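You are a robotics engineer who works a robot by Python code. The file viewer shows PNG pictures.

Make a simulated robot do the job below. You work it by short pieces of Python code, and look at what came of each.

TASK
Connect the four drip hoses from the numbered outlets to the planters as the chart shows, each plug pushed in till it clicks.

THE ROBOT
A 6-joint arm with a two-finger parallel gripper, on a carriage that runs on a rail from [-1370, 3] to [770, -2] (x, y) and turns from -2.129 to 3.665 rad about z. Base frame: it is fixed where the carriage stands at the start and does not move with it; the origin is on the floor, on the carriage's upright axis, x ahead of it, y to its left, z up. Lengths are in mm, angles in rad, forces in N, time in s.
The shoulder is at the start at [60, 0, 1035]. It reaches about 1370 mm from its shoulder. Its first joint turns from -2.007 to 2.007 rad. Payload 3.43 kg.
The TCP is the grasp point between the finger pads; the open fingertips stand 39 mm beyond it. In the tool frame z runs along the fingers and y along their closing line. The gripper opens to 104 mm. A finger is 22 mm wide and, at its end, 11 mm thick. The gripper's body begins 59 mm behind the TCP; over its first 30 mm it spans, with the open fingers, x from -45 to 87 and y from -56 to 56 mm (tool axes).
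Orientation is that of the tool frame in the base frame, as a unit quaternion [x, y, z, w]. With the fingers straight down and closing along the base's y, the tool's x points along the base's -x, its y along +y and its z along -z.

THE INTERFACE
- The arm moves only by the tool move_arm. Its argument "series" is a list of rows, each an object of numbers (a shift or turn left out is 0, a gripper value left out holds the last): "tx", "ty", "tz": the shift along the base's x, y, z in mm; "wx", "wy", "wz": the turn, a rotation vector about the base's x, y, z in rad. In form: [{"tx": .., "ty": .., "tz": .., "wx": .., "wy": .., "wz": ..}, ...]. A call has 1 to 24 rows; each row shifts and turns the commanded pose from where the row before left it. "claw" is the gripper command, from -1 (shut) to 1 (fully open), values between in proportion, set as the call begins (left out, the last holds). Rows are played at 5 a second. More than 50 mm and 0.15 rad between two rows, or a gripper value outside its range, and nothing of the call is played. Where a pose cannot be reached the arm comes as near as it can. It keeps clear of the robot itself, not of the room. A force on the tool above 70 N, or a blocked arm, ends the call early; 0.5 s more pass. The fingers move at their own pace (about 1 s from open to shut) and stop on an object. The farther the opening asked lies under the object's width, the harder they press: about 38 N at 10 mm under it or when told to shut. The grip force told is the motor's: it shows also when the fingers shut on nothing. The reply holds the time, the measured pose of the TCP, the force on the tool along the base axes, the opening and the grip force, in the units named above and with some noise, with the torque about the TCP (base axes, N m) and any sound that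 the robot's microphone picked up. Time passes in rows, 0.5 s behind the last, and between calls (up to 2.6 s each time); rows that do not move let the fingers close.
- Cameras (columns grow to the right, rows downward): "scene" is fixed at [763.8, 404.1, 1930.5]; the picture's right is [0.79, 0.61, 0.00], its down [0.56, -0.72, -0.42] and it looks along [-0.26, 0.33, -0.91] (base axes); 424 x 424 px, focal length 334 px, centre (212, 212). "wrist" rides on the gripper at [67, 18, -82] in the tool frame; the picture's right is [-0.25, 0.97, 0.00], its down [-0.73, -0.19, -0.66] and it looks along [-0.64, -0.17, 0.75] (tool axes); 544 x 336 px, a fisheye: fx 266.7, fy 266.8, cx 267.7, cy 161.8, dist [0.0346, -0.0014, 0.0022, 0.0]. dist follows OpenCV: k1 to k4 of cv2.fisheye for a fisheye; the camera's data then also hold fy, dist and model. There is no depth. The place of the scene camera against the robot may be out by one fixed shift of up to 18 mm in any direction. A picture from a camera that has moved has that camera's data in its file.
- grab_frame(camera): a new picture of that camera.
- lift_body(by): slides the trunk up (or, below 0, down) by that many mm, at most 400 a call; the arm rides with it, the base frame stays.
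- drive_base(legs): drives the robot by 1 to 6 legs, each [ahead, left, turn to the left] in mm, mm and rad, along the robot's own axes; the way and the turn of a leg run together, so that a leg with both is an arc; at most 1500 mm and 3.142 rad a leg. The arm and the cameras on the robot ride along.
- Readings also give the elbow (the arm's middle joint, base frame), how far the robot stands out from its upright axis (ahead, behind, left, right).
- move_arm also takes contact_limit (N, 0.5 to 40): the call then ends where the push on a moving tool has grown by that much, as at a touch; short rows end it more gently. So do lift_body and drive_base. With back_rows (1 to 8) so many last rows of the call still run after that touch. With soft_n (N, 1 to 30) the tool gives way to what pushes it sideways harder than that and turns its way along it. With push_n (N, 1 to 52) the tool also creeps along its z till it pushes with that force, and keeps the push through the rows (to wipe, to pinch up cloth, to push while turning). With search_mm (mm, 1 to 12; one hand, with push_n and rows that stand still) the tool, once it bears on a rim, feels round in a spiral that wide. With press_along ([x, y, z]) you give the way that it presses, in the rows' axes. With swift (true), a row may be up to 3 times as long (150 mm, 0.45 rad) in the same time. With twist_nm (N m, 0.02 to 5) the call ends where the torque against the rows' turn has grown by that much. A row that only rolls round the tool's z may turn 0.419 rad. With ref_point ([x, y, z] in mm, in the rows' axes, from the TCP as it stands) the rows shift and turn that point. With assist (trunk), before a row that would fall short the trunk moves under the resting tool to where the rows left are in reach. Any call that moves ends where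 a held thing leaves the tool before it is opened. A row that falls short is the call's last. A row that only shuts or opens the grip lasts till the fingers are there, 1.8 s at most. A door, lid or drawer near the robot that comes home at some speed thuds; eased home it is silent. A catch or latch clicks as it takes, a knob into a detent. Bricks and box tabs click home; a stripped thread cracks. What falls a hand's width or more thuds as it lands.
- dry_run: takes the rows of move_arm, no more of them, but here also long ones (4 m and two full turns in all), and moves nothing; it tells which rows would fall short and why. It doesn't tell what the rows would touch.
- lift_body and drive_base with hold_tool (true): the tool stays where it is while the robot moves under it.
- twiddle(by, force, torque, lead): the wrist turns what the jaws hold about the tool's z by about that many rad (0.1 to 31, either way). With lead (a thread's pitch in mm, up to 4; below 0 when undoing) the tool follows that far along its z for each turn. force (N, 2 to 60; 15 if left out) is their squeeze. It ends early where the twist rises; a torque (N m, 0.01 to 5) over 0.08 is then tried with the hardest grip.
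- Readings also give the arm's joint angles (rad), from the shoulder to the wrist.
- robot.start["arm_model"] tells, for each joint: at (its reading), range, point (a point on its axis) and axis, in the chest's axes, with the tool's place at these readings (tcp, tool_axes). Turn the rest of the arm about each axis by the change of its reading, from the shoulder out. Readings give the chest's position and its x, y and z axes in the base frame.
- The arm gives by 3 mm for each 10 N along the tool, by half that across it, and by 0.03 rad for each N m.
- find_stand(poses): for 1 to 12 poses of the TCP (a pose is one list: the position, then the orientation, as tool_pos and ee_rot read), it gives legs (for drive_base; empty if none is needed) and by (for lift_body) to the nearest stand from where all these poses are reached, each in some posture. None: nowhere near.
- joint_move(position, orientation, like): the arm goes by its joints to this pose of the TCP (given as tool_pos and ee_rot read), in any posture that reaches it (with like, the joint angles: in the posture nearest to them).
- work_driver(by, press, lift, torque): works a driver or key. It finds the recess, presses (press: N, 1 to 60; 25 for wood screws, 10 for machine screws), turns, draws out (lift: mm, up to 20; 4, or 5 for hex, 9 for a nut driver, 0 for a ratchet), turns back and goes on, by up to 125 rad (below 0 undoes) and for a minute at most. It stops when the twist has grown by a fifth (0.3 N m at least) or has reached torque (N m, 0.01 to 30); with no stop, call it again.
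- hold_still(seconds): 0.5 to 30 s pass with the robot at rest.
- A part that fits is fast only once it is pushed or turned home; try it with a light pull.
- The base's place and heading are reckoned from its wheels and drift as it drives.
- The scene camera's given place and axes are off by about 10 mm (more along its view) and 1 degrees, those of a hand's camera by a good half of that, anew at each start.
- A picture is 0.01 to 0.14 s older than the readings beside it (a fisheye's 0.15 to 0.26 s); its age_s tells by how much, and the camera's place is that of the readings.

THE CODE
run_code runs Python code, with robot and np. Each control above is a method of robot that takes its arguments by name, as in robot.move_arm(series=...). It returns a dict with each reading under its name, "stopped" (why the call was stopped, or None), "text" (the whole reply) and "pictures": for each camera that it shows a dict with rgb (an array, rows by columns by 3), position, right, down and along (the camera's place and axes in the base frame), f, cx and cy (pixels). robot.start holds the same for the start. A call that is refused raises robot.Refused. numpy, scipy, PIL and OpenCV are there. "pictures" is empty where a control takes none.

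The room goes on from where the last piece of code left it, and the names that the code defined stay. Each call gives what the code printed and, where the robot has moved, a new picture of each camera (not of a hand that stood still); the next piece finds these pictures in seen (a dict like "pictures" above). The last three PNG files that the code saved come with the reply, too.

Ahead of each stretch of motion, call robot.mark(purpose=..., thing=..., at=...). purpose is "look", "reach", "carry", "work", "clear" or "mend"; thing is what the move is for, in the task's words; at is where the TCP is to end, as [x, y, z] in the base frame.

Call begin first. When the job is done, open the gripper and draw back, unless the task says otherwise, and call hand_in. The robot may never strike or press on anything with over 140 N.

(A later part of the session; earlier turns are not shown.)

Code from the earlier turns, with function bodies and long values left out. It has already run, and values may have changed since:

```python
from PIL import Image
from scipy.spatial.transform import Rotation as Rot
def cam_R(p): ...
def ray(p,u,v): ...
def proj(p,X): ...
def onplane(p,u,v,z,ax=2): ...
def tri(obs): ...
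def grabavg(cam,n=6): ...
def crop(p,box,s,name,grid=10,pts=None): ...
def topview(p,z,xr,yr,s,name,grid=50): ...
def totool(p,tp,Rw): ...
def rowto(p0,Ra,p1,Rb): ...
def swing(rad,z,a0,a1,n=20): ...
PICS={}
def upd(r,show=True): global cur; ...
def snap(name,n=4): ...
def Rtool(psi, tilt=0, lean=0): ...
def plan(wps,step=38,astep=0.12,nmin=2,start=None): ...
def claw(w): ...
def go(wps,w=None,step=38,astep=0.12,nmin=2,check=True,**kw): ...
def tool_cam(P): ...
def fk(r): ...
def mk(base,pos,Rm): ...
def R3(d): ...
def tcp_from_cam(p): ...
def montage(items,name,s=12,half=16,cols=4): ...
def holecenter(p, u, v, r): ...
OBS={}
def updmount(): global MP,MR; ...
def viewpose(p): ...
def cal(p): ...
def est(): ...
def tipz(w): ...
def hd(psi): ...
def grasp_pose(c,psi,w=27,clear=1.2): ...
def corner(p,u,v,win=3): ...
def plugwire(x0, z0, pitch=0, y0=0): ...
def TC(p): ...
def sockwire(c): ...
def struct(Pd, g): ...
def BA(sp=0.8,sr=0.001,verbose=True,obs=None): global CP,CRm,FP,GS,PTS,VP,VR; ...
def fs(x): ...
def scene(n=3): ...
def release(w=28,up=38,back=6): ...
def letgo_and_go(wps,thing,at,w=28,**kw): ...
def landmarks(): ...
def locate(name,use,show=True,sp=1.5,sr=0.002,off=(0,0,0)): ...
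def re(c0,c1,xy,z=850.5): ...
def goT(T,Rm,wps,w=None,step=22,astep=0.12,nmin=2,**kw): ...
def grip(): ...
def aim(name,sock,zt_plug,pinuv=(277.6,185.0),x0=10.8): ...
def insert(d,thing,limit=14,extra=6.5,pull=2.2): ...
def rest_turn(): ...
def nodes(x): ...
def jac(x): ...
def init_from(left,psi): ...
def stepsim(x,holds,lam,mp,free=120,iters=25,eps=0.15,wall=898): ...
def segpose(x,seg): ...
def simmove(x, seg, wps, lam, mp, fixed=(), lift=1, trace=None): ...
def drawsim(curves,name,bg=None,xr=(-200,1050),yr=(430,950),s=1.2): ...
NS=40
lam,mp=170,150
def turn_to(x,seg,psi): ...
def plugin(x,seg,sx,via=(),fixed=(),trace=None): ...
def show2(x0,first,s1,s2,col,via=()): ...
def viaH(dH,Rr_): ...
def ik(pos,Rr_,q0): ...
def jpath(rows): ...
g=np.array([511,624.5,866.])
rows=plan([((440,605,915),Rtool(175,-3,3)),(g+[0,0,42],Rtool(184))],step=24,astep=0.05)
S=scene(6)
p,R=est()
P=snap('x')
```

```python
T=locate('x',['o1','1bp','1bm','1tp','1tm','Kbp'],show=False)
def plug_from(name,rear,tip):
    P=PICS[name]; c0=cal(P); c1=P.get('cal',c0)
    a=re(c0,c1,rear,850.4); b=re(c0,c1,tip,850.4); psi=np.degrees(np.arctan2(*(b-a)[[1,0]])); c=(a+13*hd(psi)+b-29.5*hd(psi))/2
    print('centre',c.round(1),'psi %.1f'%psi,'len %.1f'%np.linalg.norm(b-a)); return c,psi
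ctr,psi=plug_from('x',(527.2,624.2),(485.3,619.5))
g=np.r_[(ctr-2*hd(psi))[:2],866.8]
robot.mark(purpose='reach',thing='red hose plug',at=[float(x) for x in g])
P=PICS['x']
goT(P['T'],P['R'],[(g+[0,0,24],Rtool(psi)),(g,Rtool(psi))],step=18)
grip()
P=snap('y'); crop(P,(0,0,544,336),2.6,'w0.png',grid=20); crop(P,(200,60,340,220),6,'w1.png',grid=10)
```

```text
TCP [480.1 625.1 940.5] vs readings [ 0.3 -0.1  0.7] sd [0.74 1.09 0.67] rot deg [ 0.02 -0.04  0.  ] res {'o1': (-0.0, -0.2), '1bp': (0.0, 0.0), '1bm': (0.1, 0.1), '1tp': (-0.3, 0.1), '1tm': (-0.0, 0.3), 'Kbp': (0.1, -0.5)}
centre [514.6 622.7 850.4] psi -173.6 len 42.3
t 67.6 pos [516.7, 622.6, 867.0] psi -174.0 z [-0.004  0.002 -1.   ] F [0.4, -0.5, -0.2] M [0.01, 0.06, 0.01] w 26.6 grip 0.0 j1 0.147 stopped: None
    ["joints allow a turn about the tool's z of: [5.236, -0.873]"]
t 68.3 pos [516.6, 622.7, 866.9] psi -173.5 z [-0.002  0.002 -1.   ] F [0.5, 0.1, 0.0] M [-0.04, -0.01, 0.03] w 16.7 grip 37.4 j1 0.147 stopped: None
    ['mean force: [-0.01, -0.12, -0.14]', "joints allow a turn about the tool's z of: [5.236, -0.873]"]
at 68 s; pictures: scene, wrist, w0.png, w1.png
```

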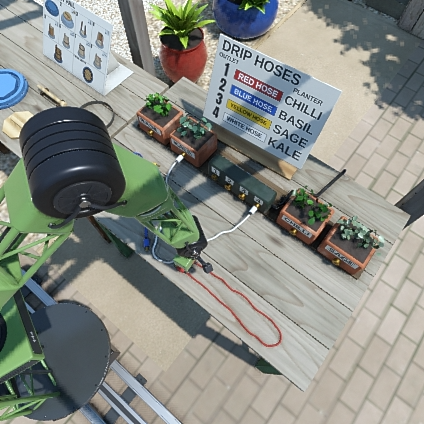

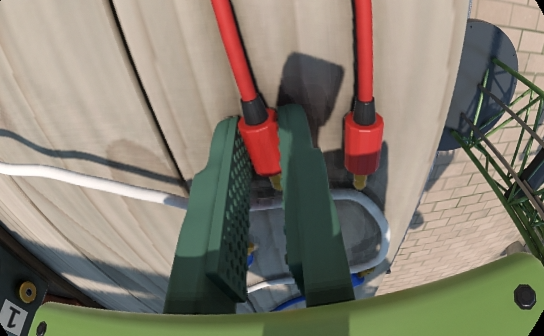

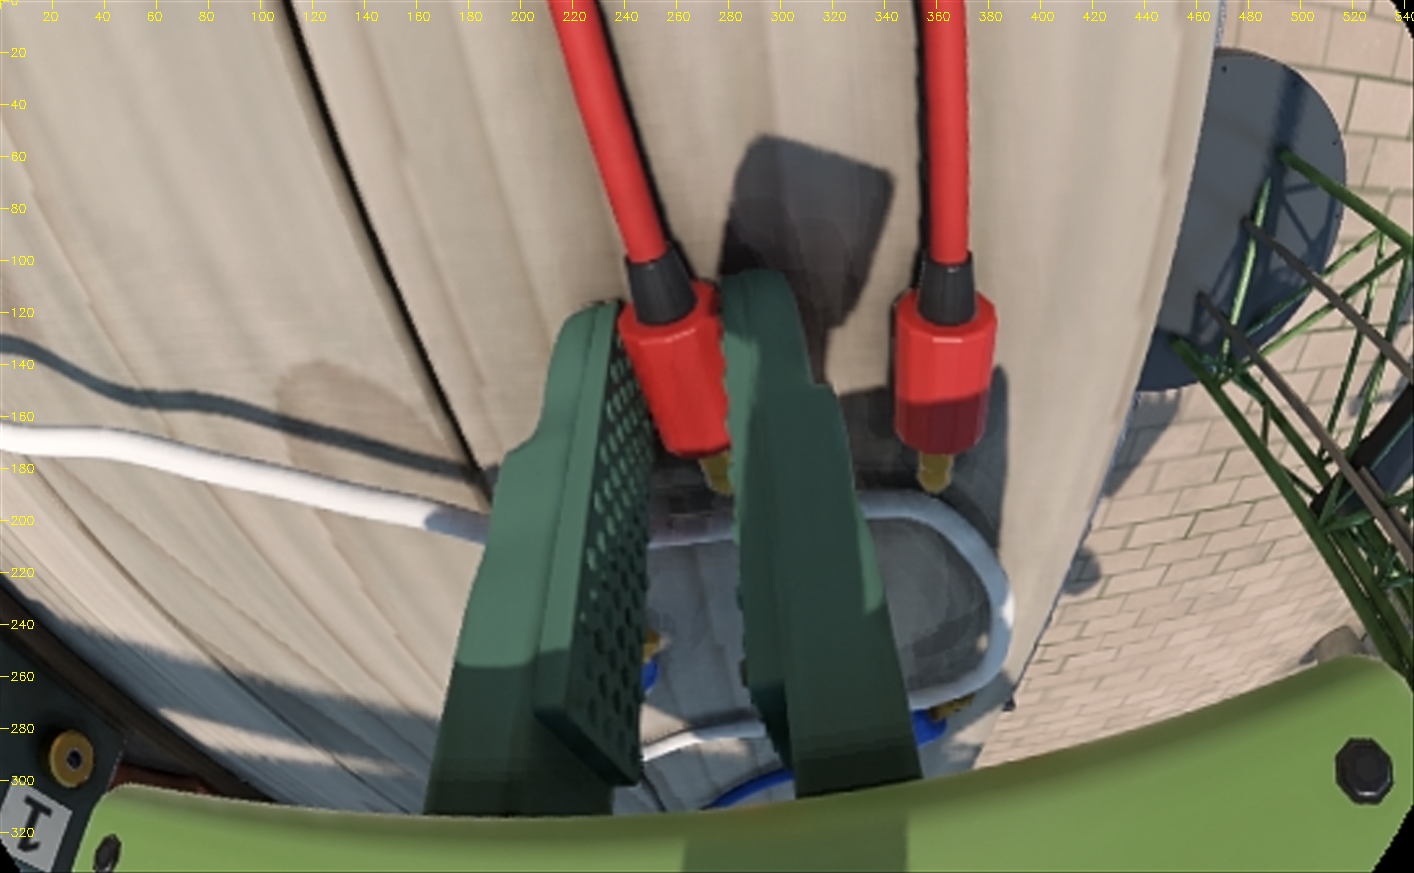

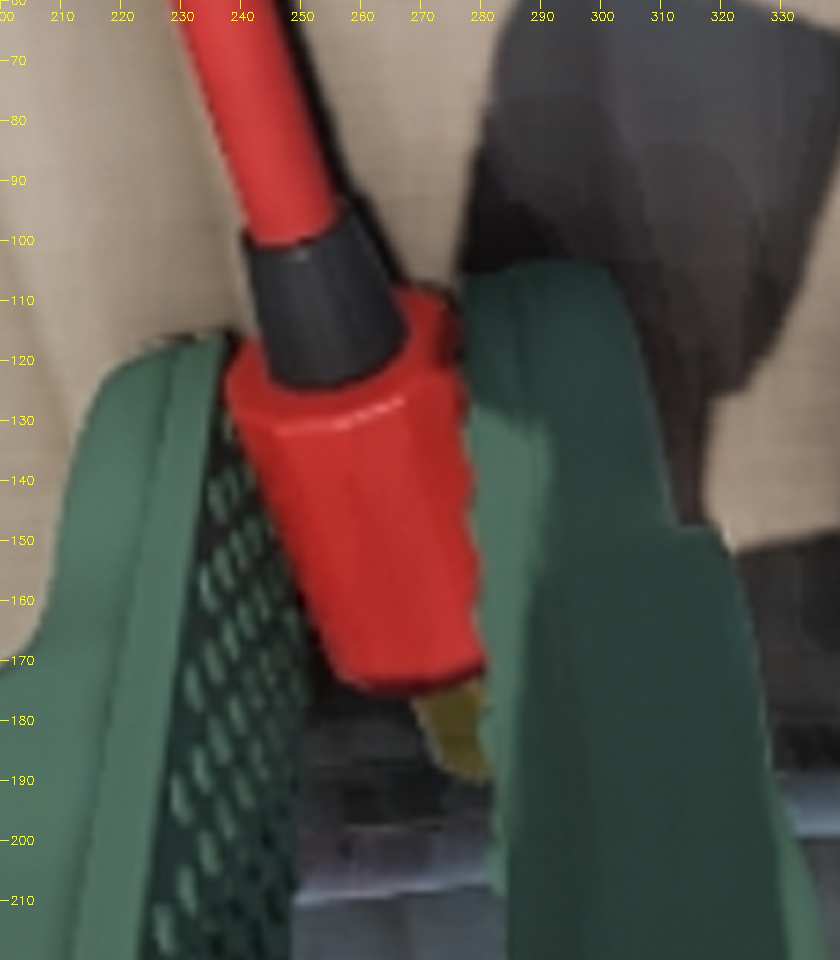

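```python
xr0=init_from((508,579),182)
xr0=stepsim(xr0,[(0,np.array([508,579.]),np.radians(362),0),(NS-1,np.array([514.6,622.7]),np.radians(362+180+4.4),0)],lam,mp)
BG=scene(); ims=[]
for via in [[(540,700,0.3),(660,810,0.8)],[(530,720,0.1),(620,830,0.5)],[(600,700,0.6),(700,790,1.0)],[(560,690,0.7),(660,790,1.1)]]:
    tr=[]; t=turn_to(xr0,NS-1,90); w=[(v[0],v[1],t*v[2]) for v in via]+[(728,856,t),(728,886,t)]
    x1=simmove(xr0,NS-1,w,lam,mp,trace=tr); print(via,[ (X[:2].mean(0).round().tolist(),X[:,1].min().round()) for X in tr])
    ims.append(drawsim([(X,(255,60*i,0)) for i,X in enumerate(tr)],None,bg=BG,s=1.0,xr=(350,1050),yr=(450,950)))
Image.fromarray(np.vstack([np.hstack(ims[:2]),np.hstack(ims[2:])])).save('sim.png')
```

```text
[(540, 700, 0.3), (660, 810, 0.8)] [([512.0, 579.0], np.float64(573.0)), ([530.0, 583.0], np.float64(520.0)), ([530.0, 583.0], np.float64(517.0)), ([529.0, 584.0], np.float64(537.0))]
[(530, 720, 0.1), (620, 830, 0.5)] [([509.0, 579.0], np.float64(579.0)), ([512.0, 579.0], np.float64(553.0)), ([514.0, 580.0], np.float64(515.0)), ([514.0, 580.0], np.float64(531.0))]
[(600, 700, 0.6), (700, 790, 1.0)] [([550.0, 585.0], np.float64(543.0)), ([564.0, 587.0], np.float64(514.0)), ([562.0, 587.0], np.float64(528.0)), ([561.0, 588.0], np.float64(554.0))]
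[(560, 690, 0.7), (660, 790, 1.1)] [([519.0, 580.0], np.float64(575.0)), ([525.0, 581.0], np.float64(540.0)), ([526.0, 582.0], np.float64(518.0)), ([525.0, 582.0], np.float64(535.0))]
at 68 s; pictures: sim.png
```

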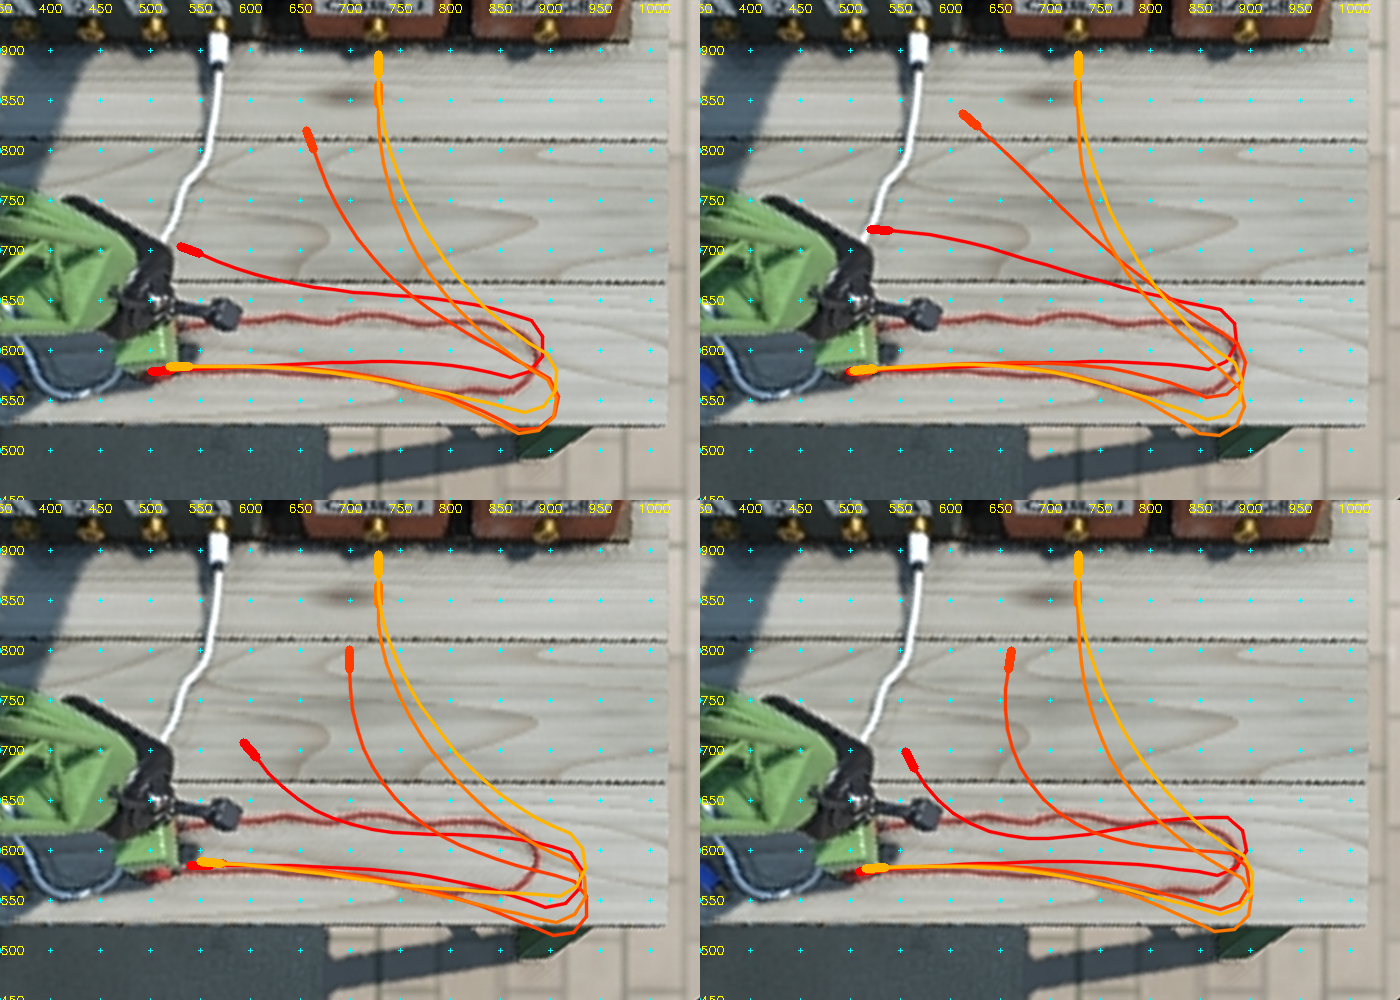

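```python
zt_plug=16.5
L=landmarks(); tgt=L['chilli']+[0,-43,zt_plug]
robot.mark(purpose='carry',thing='red hose plug to chilli planter',at=[float(x) for x in L['chilli']+[0,-15,zt_plug]])
go([((535,638,898),Rtool(175)),((610,708,916),Rtool(130)),((700,805,912),Rtool(96)),(tgt,Rtool(90))],step=30)
P=snap('z'); crop(P,(0,0,544,336),2.6,'w0.png',grid=20)
topview(scene(),850,(-150,1000),(480,950),1.3,'top.png')
```

```text
t 72.4 pos [726.8, 854.3, 901.9] psi 90.1 z [-0.003 -0.003 -1.   ] F [0.6, -0.5, -0.4] M [0.01, -0.02, 0.01] w 17.3 grip 37.8 j1 0.222 stopped: None
    ["joints allow a turn about the tool's z of: [3.491, -2.443]"]
at 72 s; pictures: scene, wrist, w0.png, top.png
```

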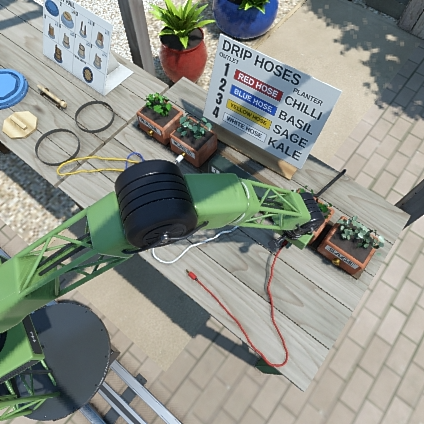

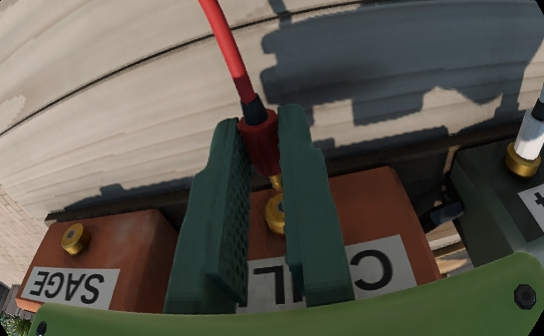

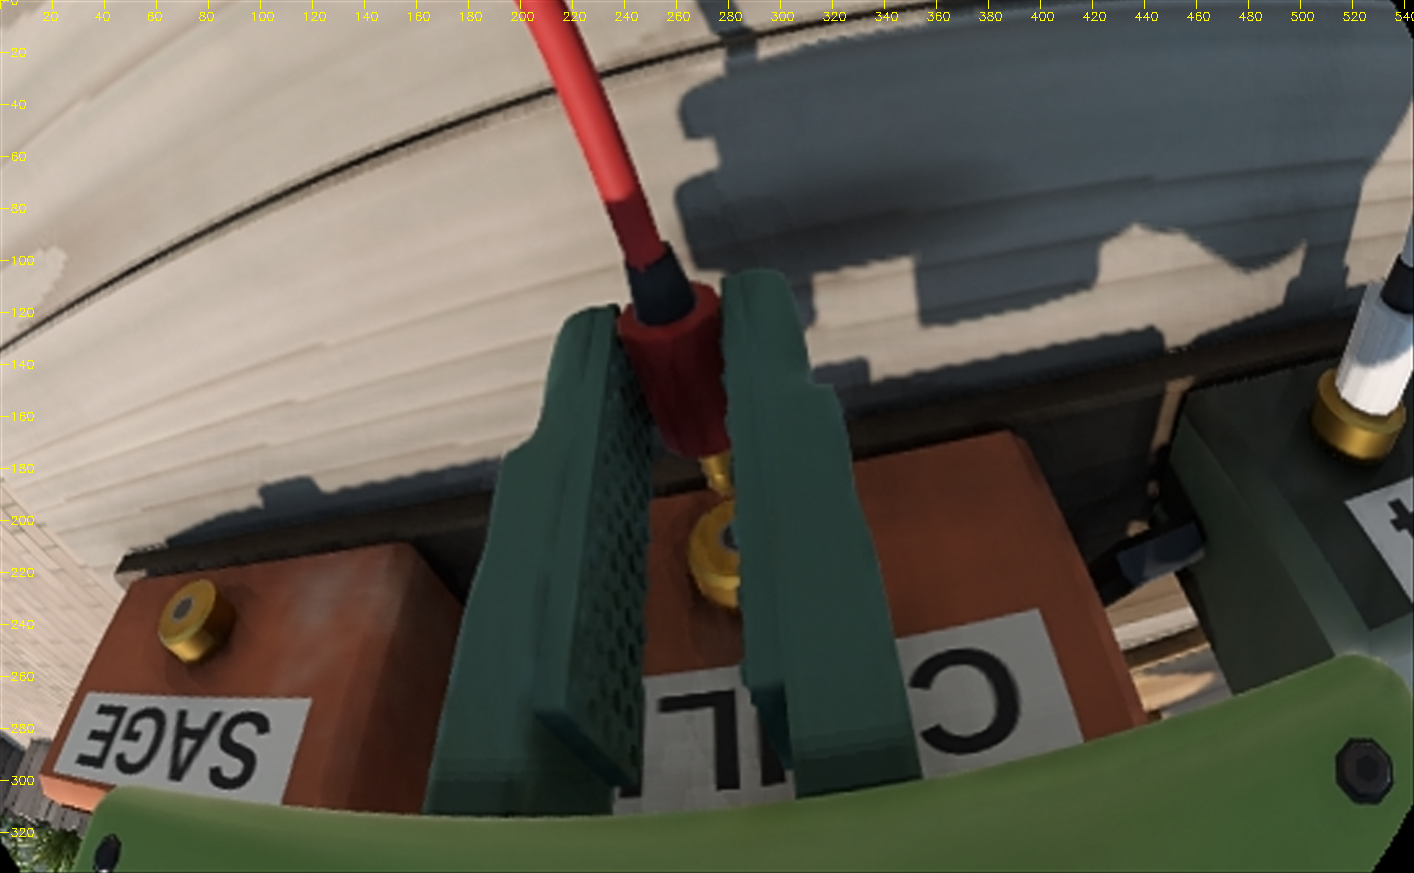

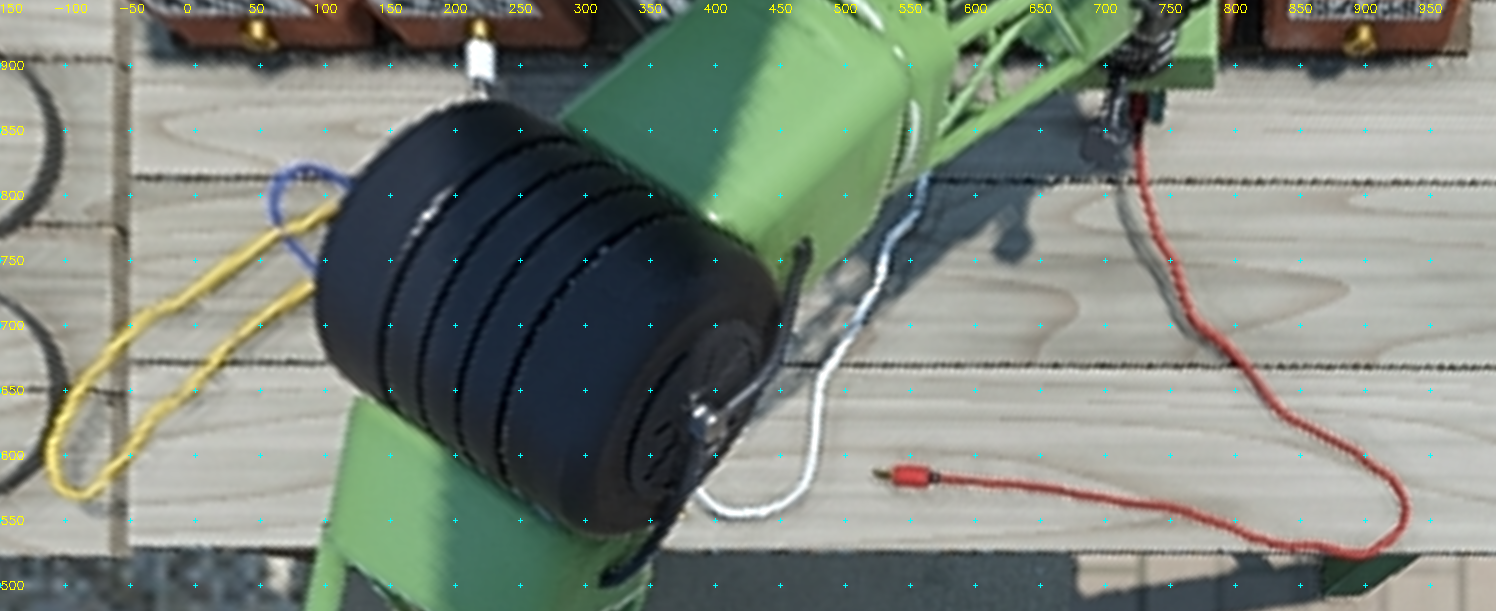

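```python
P=PICS['z']
OBS[('z','sage')]=holecenter(P,70,234,4.3)
for n,(u,v) in {'Cbm':(399.5,234.5),'Sbm':(119.5,268.5),'Sbp':(33,266.5),'Stp':(20.5,297),'4bp':(517,193)}.items(): OBS[('z',n)]=corner(P,u,v)
montage([(P,*uv,n) for (k,n),uv in OBS.items() if k=='z'],'m.png',s=10,half=12,cols=6)
for k,skip in (('o',[]),('q',['o2','Ktm','Btp']),('s',['o1'])):
    for n,uv in PICS[k]['ob'].items():
        if n not in skip: OBS[(k,n)]=uv
_struct0=struct
def struct(Pd,g):
    res=_struct0(Pd,g); hw=[]
    for c,n in (('B','basil'),('K','kale'),('C','chilli'),('S','sage')):
        if n in Pd:
            for k,X in Pd.items():
                if k[0]==c: hw.append((X[0]-Pd[n][0])*(1 if k[2]=='p' else -1))
    hw=np.array(hw); res+=list((hw-hw.mean())/0.15)
    return res
BA(sp=0.8,sr=0.002)
P['T']=VP['z']; P['R']=cam_R(P['cal'])@CRm.T; print(P['T'])
d=aim('z','chilli',zt_plug)
```

```text
mount [-2.8   0.16  7.15] [-0.66 -0.16 -0.01] sd [0.29 0.16 0.61] [0.05 0.08 0.08] finger [10.524  1.009  1.02  37.985  0.183 69.184]
struct [-4.200000e-03  8.989140e+02  8.860289e+02  1.171060e+01  9.050861e+02
  9.353416e+02  1.704010e+01  9.095722e+02  9.396797e+02  6.191050e+01
  3.898752e+02  1.121800e+01]
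rms px 0.27369770619880585 0.6620545386769892
a [-1.1  0.   0.5]; b [ 1.1  0.2 -1.7]; c [0.4 0.7 0.8]; d [ 0.2 -0.4  2.9]; e [0.1 0.3 0.1]; g [-0.6 -0.6 -0.7]; h [0.1 0.  0.1]; i [-0.4 -0.4  0.1]; j [ 0.3 -0.1  1.5]; l [ 0.3 -0.2 -1.5]; o [ 0.  -0.2  0.1]; q [-0.4  0.2 -0.2]; s [ 0.5 -0.5  0.3]; z [-0.6  1.  -2.1];   out ('b', '1tp') [ 0.5 -1.2]
  out ('z', 'sage') [-0.9 -0. ]
  out ('z', 'Sbp') [ 2.  -1.1]

basil [ 72.4 900.3 886. ]; chilli [727.8 897.5 886. ]; kale [237.8 899.6 886. ]; o1 [389.9 898.9 886. ]; o2 [451.8 898.7 886. ]; o3 [513.7 898.4 886.1]; o4 [575.6 898.2 886.1]; sage [889.3 897.  886. ]; 
[726.94464218 856.06529511 899.7497317 ]
pin end tool [-28.9  -0.7  16.5] world [727.4 884.9 883.1] to hole [ 0.4 12.6  2.9] axis [-0.0048  1.     -0.0045]
at 72 s; pictures: m.png, w1.png
```

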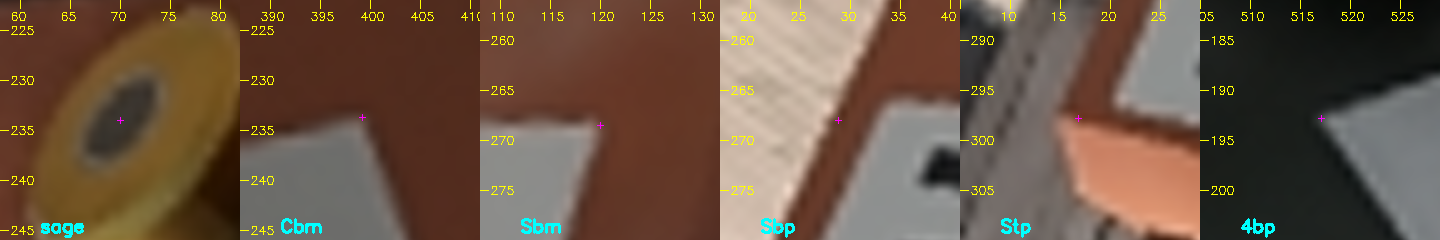

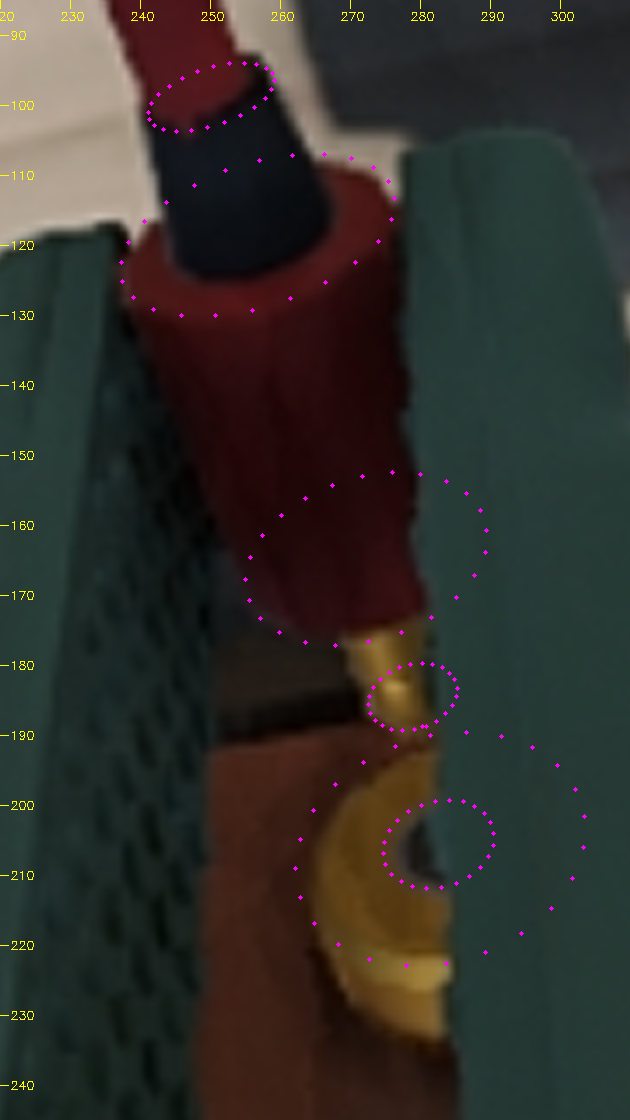

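```python
OBS[('z','Sbp')]=(33.3,266.3); OBS[('z','Stp')]=(20.2,296.4); OBS[('z','chilli')]=(285.5,205.4)
OBS[('q','kale')]=(282.3,200.3); OBS[('l','o4')]=(283.7,208.3)
BA(sp=0.8,sr=0.002)
P['T']=VP['z']; P['R']=cam_R(P['cal'])@CRm.T; print(P['T'])
d=aim('z','chilli',zt_plug)
```

```text
mount [-2.79  0.15  7.41] [-0.6  -0.21 -0.06] sd [0.29 0.15 0.61] [0.05 0.08 0.07] finger [10.529  0.954  0.999 37.989  0.183 69.012]
struct [-2.100000e-03  8.989967e+02  8.861056e+02  1.168740e+01  9.051079e+02
  9.353365e+02  1.702220e+01  9.091734e+02  9.391711e+02  6.188610e+01
  3.896273e+02  1.176510e+01]
rms px 0.21302441681885845 0.6886784061310418
a [-1.2 -0.   0.2]; b [ 0.9  0.2 -1.7]; c [0.3 0.8 0.6]; d [ 0.1 -0.3  2.7]; e [ 0.2  0.5 -0.2]; g [-0.5 -0.7 -0.7]; h [ 0.4 -0.2  0.2]; i [-0.5 -0.2  0.1]; j [0.1 0.1 1.6]; l [ 0.   0.3 -1.4]; o [-0.1  0.   0.1]; q [-0.4  0.1 -0.3]; s [ 0.4 -0.3  0.3]; z [ 0.2 -0.3 -0.7];   out ('b', '1tp') [ 0.5 -1.2]

basil [ 72.5 899.7 886.1]; chilli [727.6 898.3 886.1]; kale [237.4 899.4 886.2]; o1 [389.7 899.  886.1]; o2 [451.5 898.9 886.1]; o3 [513.4 898.7 886.1]; o4 [575.3 898.7 886.1]; sage [893.2 898.  886.1]; 
[727.73747445 854.81684916 901.13583409]
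pin end tool [-28.8  -0.7  16.5] world [728.4 883.6 884.5] to hole [-0.8 14.7  1.6] axis [-0.0021  1.     -0.0034]
at 72 s; pictures: w1.png
```

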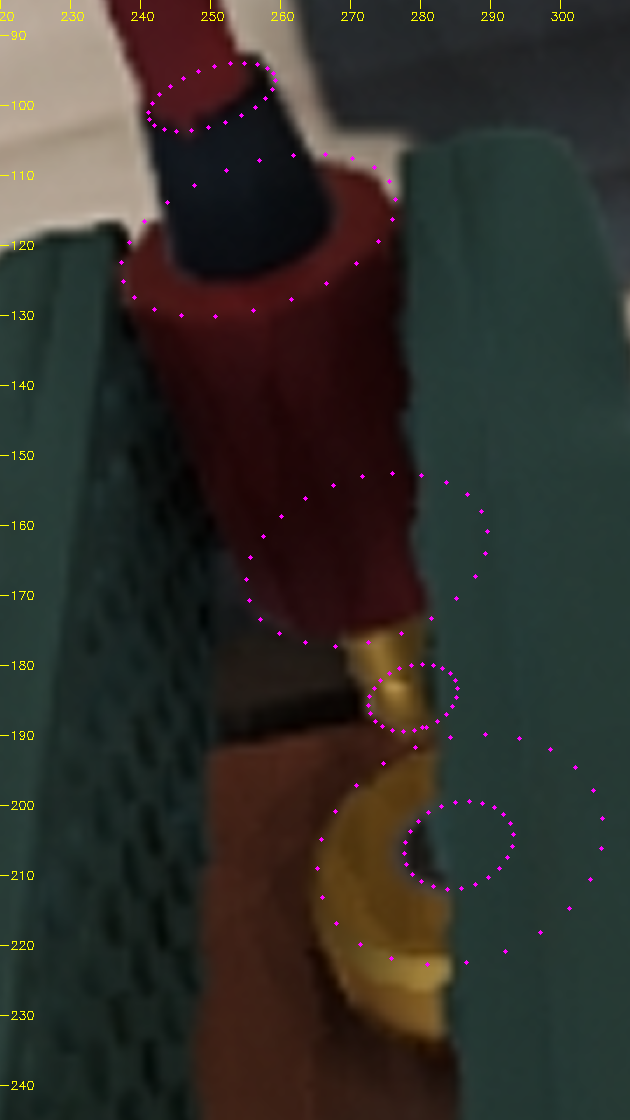

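```python
r=insert([-0.6,14.7,1.6],'red hose plug into chilli planter')
P=snap('z2'); crop(P,(200,90,340,250),5,'w1.png',grid=10)
topview(scene(),850,(300,1050),(480,950),2,'top.png')
```

```text
expect y 883.7842168443193
t 75.6 pos [727.5, 876.7, 902.8] psi 89.4 z [ 0.004  0.001 -1.   ] F [3.7, 1.8, 0.0] M [0.09, -0.08, -0.06] w 16.8 grip 37.1 j1 0.209 stopped: None
    ['mean force: [4.85, 3.37, 0.29]', "joints allow a turn about the tool's z of: [3.491, -2.443]", 'a touch in row 9; it went on from row 12']
at 76 s; pictures: scene, wrist, w1.png, top.png
```

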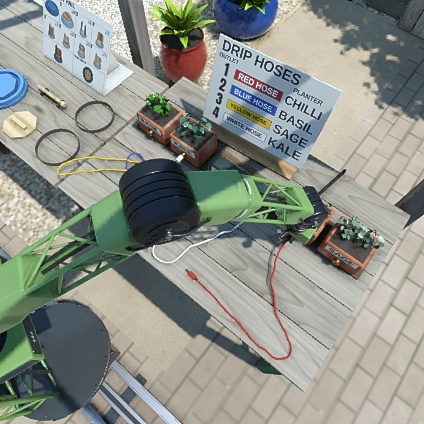

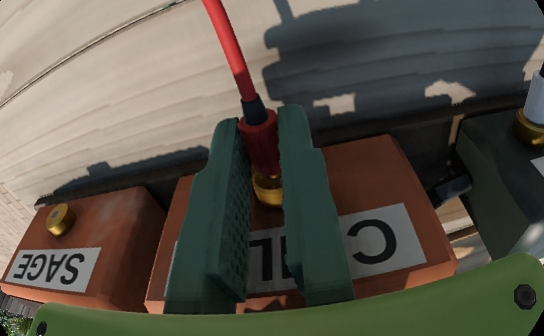

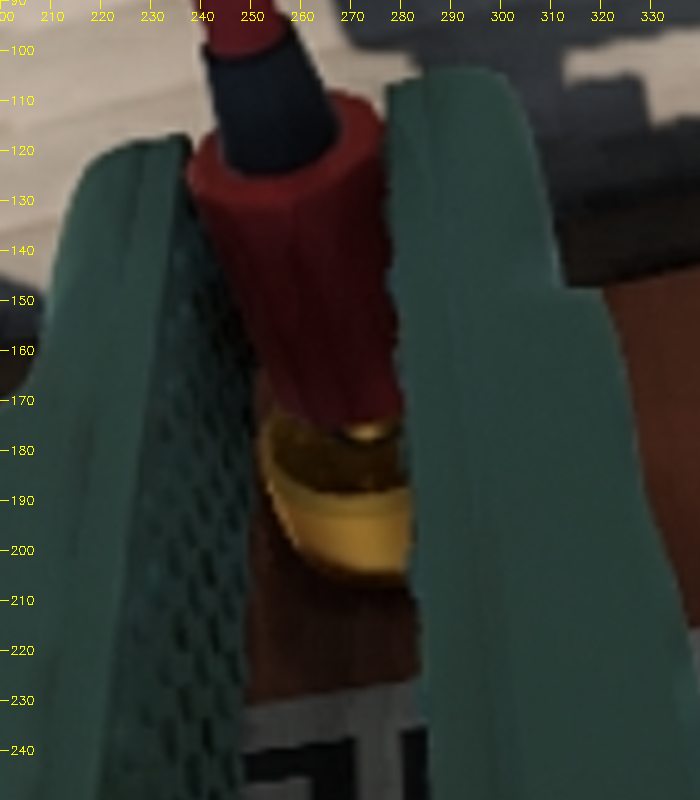

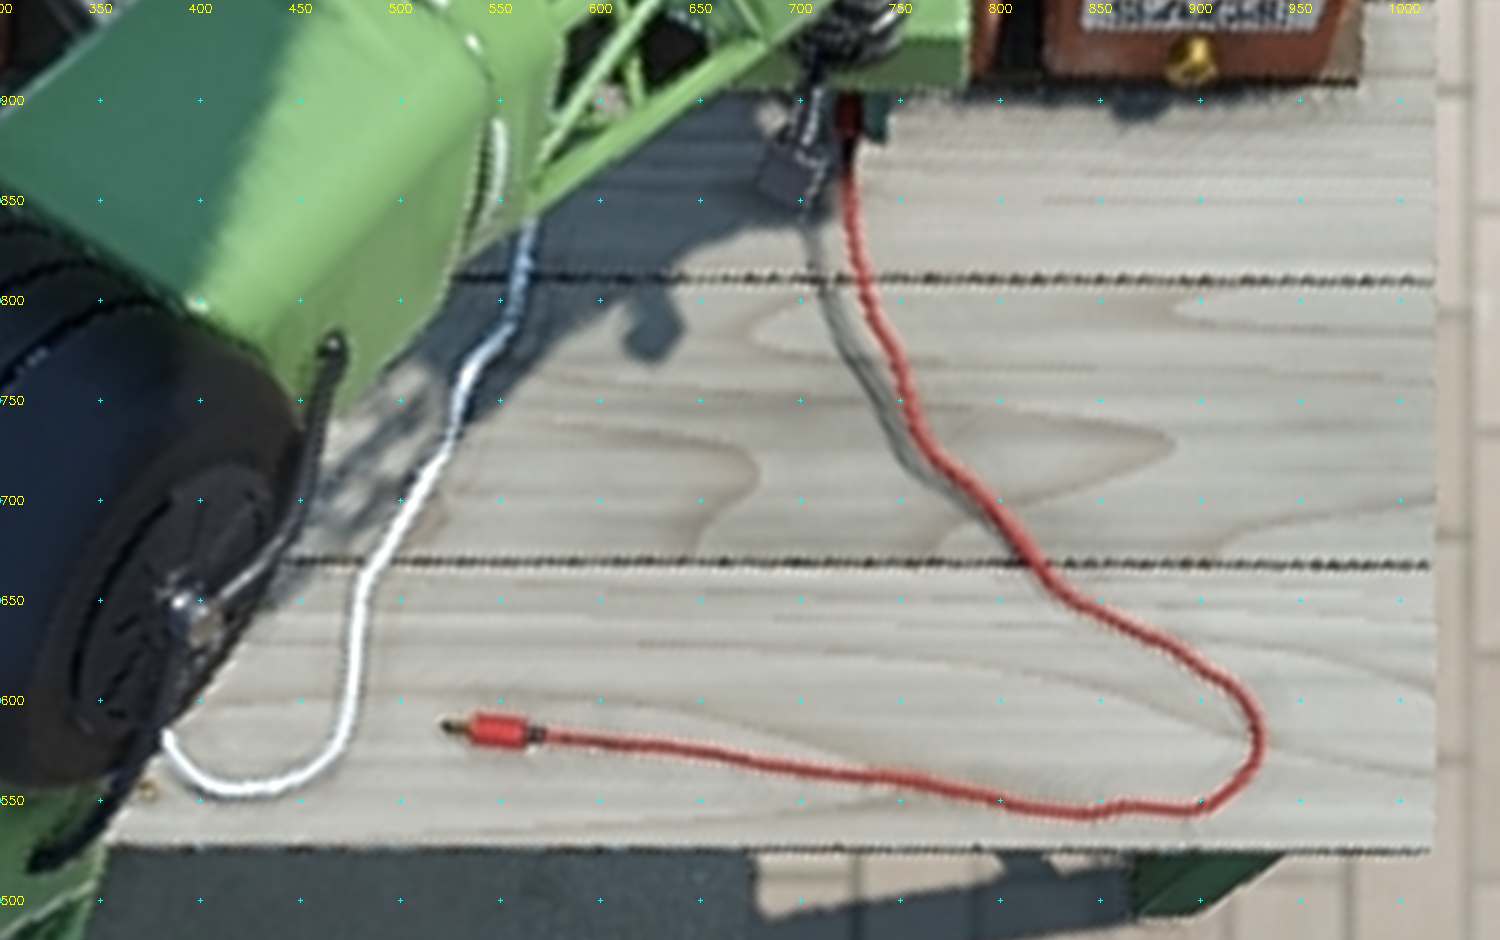

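```python
robot.mark(purpose='work',thing='red hose plug into chilli planter',at=[727.6,883.5,902.6])
rows=[dict(tx=1.2,ty=1.5)]+[dict(ty=2.2) for _ in range(6)]+[dict(ty=-1.1),dict(ty=-1.1),dict(ty=0),dict(ty=0)]
r=upd(robot.move_arm(series=rows,contact_limit=24,back_rows=4))
P=snap('z3'); crop(P,(200,90,340,250),5,'w1.png',grid=10)
```

```text
t 77.9 pos [726.6, 877.7, 903.2] psi 89.7 z [ 0.     0.003 -1.   ] F [-2.9, 0.7, 2.4] M [0.72, -0.73, 0.17] w 16.8 grip 37.8 j1 0.209 stopped: None
    ['mean force: [-0.97, 4.27, 0.44]', "joints allow a turn about the tool's z of: [3.491, -2.443]", 'a touch in row 5; it went on from row 8']
at 78 s; pictures: scene, wrist, w1.png
```

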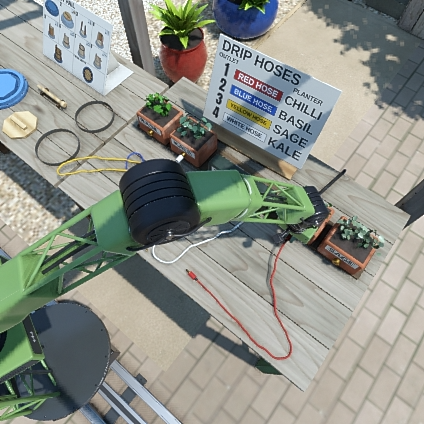

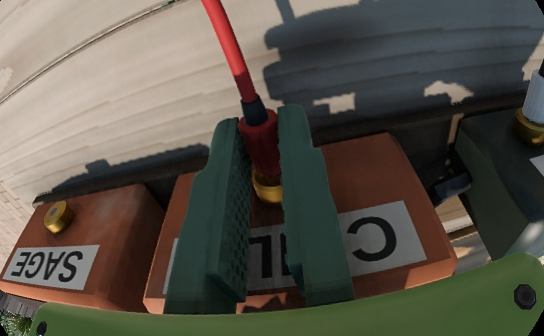

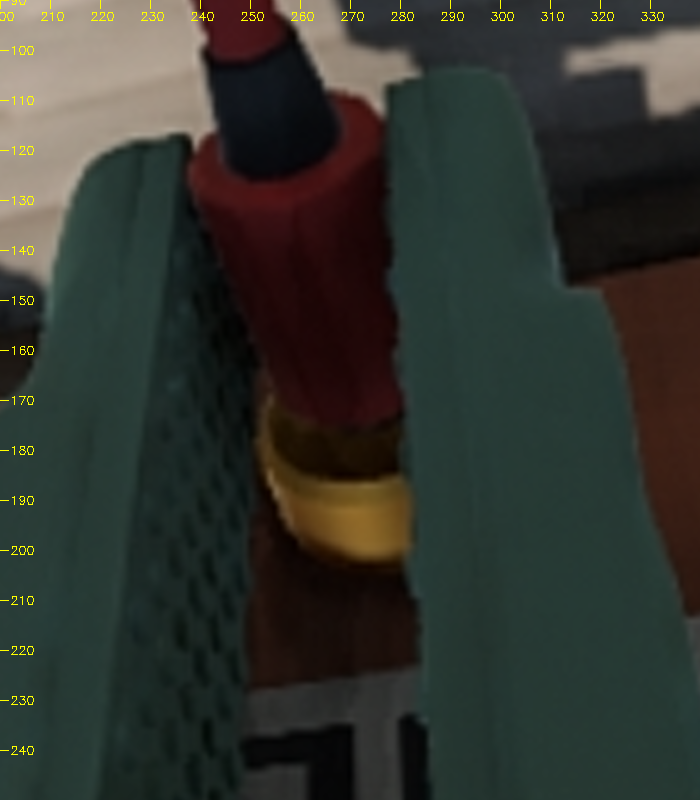

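```python
print(cur['text'])
r=upd(robot.hold_still(seconds=1.0)); print(r['text'])
P=snap('z4')
T=locate('z4',['Cbm','Ctm','Sbm','Stm','sage'],sp=4,sr=0.006)
T2=locate('m',['o3','o2','3bp','3bm','3tp','3tm','2bp','2tp','Cbm','chilli'],show=False,sp=4,sr=0.006)
a=crop(P,(225,150,305,230),8,None); b=crop(PICS['r'],(225,150,305,230),8,None)
Image.fromarray(np.hstack([a,b])).save('w1.png')
S=scene(4); crop(S,(230,160,370,290),10,'s1.png')
```

```text
time_s: 77.9
tool_pos: [726.6, 877.7, 903.2]
ee_rot: [-0.705, 0.709, 0.001, 0.001]
contact_force: [-2.9, 0.7, 2.4]
mean force: [-0.97, 4.27, 0.44]
moment: [0.72, -0.73, 0.17]
width: 16.8
grip_force: 37.8
joint angles: [0.209, 0.969, 0.0, 1.323, 0.0, 0.85, -0.559]
elbow: [527.7, 557.2, 1387.0]
joints allow a turn about the tool's z of: [3.491, -2.443]
a touch in row 5; it went on from row 8
trunk travel left (down, up): [-650.0, 340.0]
robot x, y, heading: [187.5, -1.8, 1.219]
stands out: [1076.0, 740.0, 1727.0, 808.0]
chest position: [188.5, 0.4, 1035.2]
chest axes: [[0.345, 0.9386, -0.0001], [-0.9386, 0.345, -0.0001], [-0.0001, 0.0001, 1.0]]
t 78.9 pos [726.7, 877.2, 903.3] psi 89.7 z [-0.003  0.    -1.   ] F [-2.1, 1.4, 2.6] M [0.57, -0.24, 0.04] w 16.8 grip 37.9 j1 0.209 stopped: None
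    ['mean force: [-1.24, 3.29, 0.77]']
time_s: 78.9
tool_pos: [726.7, 877.2, 903.3]
ee_rot: [-0.705, 0.709, 0.001, -0.001]
contact_force: [-2.1, 1.4, 2.6]
mean force: [-1.24, 3.29, 0.77]
moment: [0.57, -0.24, 0.04]
width: 16.8
grip_force: 37.9
joint angles: [0.209, 0.969, 0.0, 1.323, 0.002, 0.852, -0.559]
elbow: [525.0, 559.7, 1388.2]
trunk travel left (down, up): [-650.0, 340.0]
robot x, y, heading: [187.5, -1.8, 1.219]
stands out: [1076.0, 740.0, 1727.0, 808.0]
chest position: [188.5, 0.4, 1035.2]
chest axes: [[0.3451, 0.9386, -0.0001], [-0.9386, 0.3451, -0.0001], [-0.0001, 0.0001, 1.0]]
TCP [727.  877.8 903.6] vs readings [-0.6 -0.1 -0.2] sd [0.32 0.45 0.35] rot deg [ 0.51 -0.5  -0.23] res {'Cbm': (0.6, 1.0), 'Ctm': (-0.3, -1.0), 'Sbm': (-0.4, 0.3), 'Stm': (-0.1, -0.4), 'sage': (0.1, 0.2)}
TCP [575.1 883.1 903.2] vs readings [-0.5 -1.   0.2] sd [0.13 0.13 0.13] rot deg [-0.03 -0.05 -0.03] res {'o3': (0.0, -0.1), 'o2': (-0.2, 0.1), '3bp': (-0.1, -0.2), '3bm': (-0.0, 0.0), '3tp': (0.1, 0.1), '3tm': (0.1, -0.0), '2bp': (-0.2, -0.1), '2tp': (0.1, 0.3), 'Cbm': (0.0, -0.2), 'chilli': (0.0, 0.2)}
at 79 s; pictures: scene, wrist, m.png, w1.png, s1.png
```

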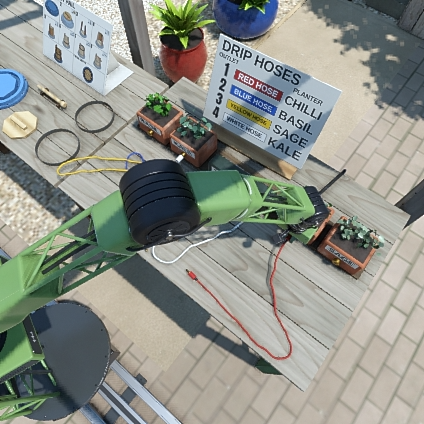

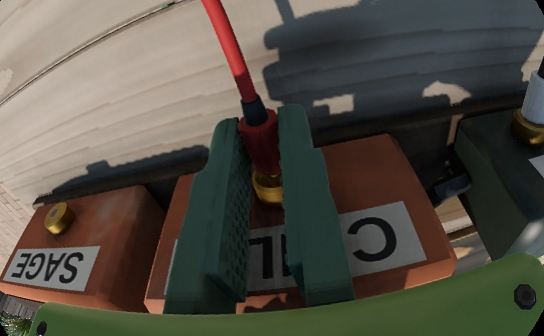

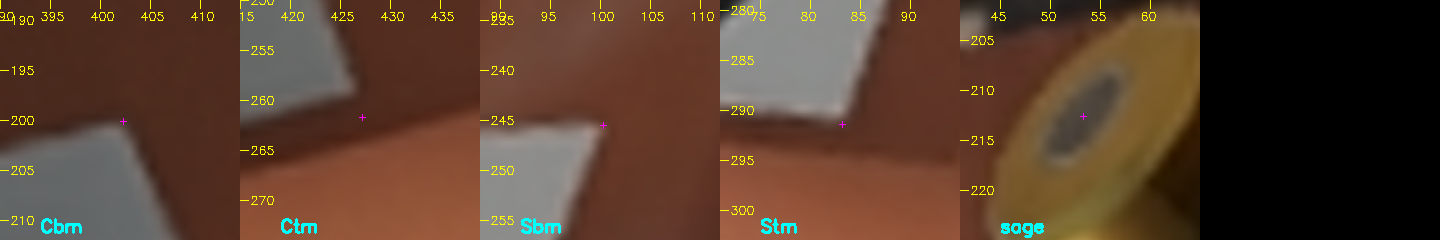

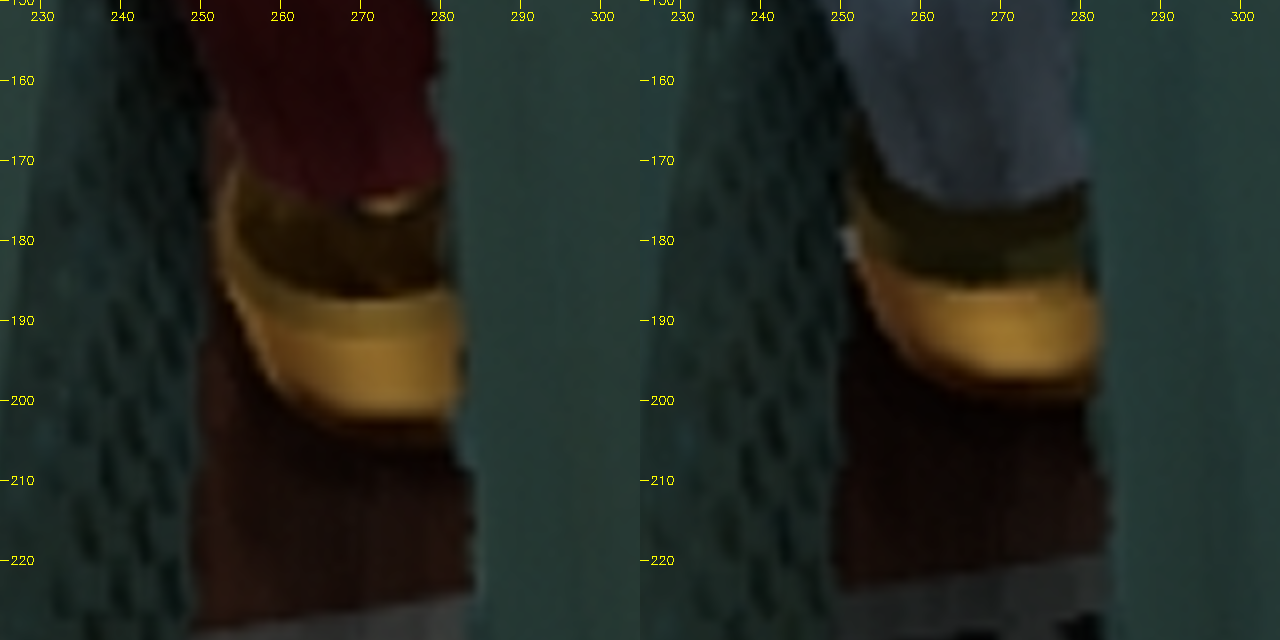

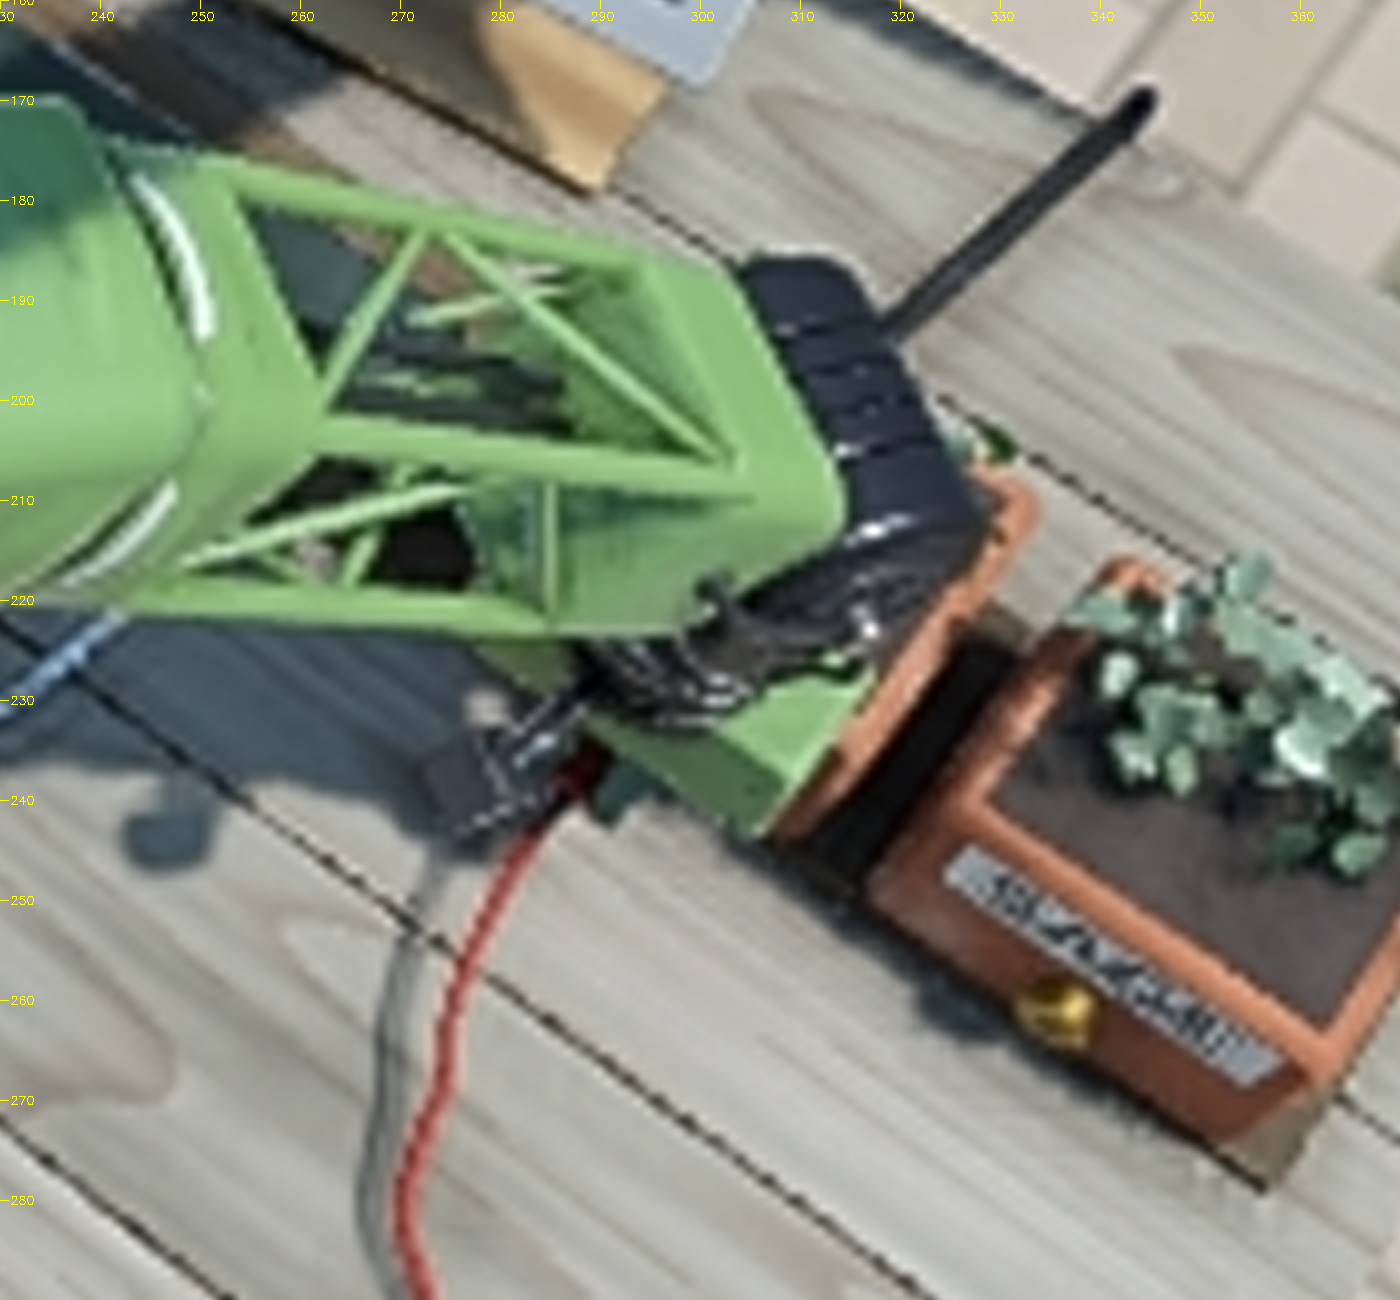

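```python
p,R=est(); Cc=p+np.array([0,2.2,-16.5])
Rn=Rot.from_euler('x',13,degrees=True)*R; pn=Cc+Rot.from_euler('x',13,degrees=True).apply(p-Cc); print(pn,Rn.as_matrix()[:,2])
robot.mark(purpose='mend',thing='red hose plug, hand tipped away from the chilli plant',at=[float(x) for x in pn])
rows=[dict(tx=0)]+plan([(pn,Rn)],astep=0.06,start=(p,R))
print(robot.dry_run(series=rows)['text'])
upd(robot.move_arm(series=rows,claw=claw(22.5)))
P=snap('z5'); crop(P,(0,0,544,336),2.6,'w0.png',grid=20); crop(P,(200,70,340,250),5,'w1.png',grid=10)
```

```text
[727.53610612 874.22495503 902.86232278] [-0.00333363  0.22459318 -0.97444691]
every row is in reach
t 81.6 pos [727.8, 872.7, 902.2] psi 89.8 z [ 0.     0.225 -0.974] F [-0.4, 0.1, 0.1] M [-0.01, 0.01, 0.01] w 22.4 grip 0.1 j1 0.241 stopped: None
    ["joints allow a turn about the tool's z of: [3.665, -2.094]"]
at 82 s; pictures: scene, wrist, w0.png, w1.png
```

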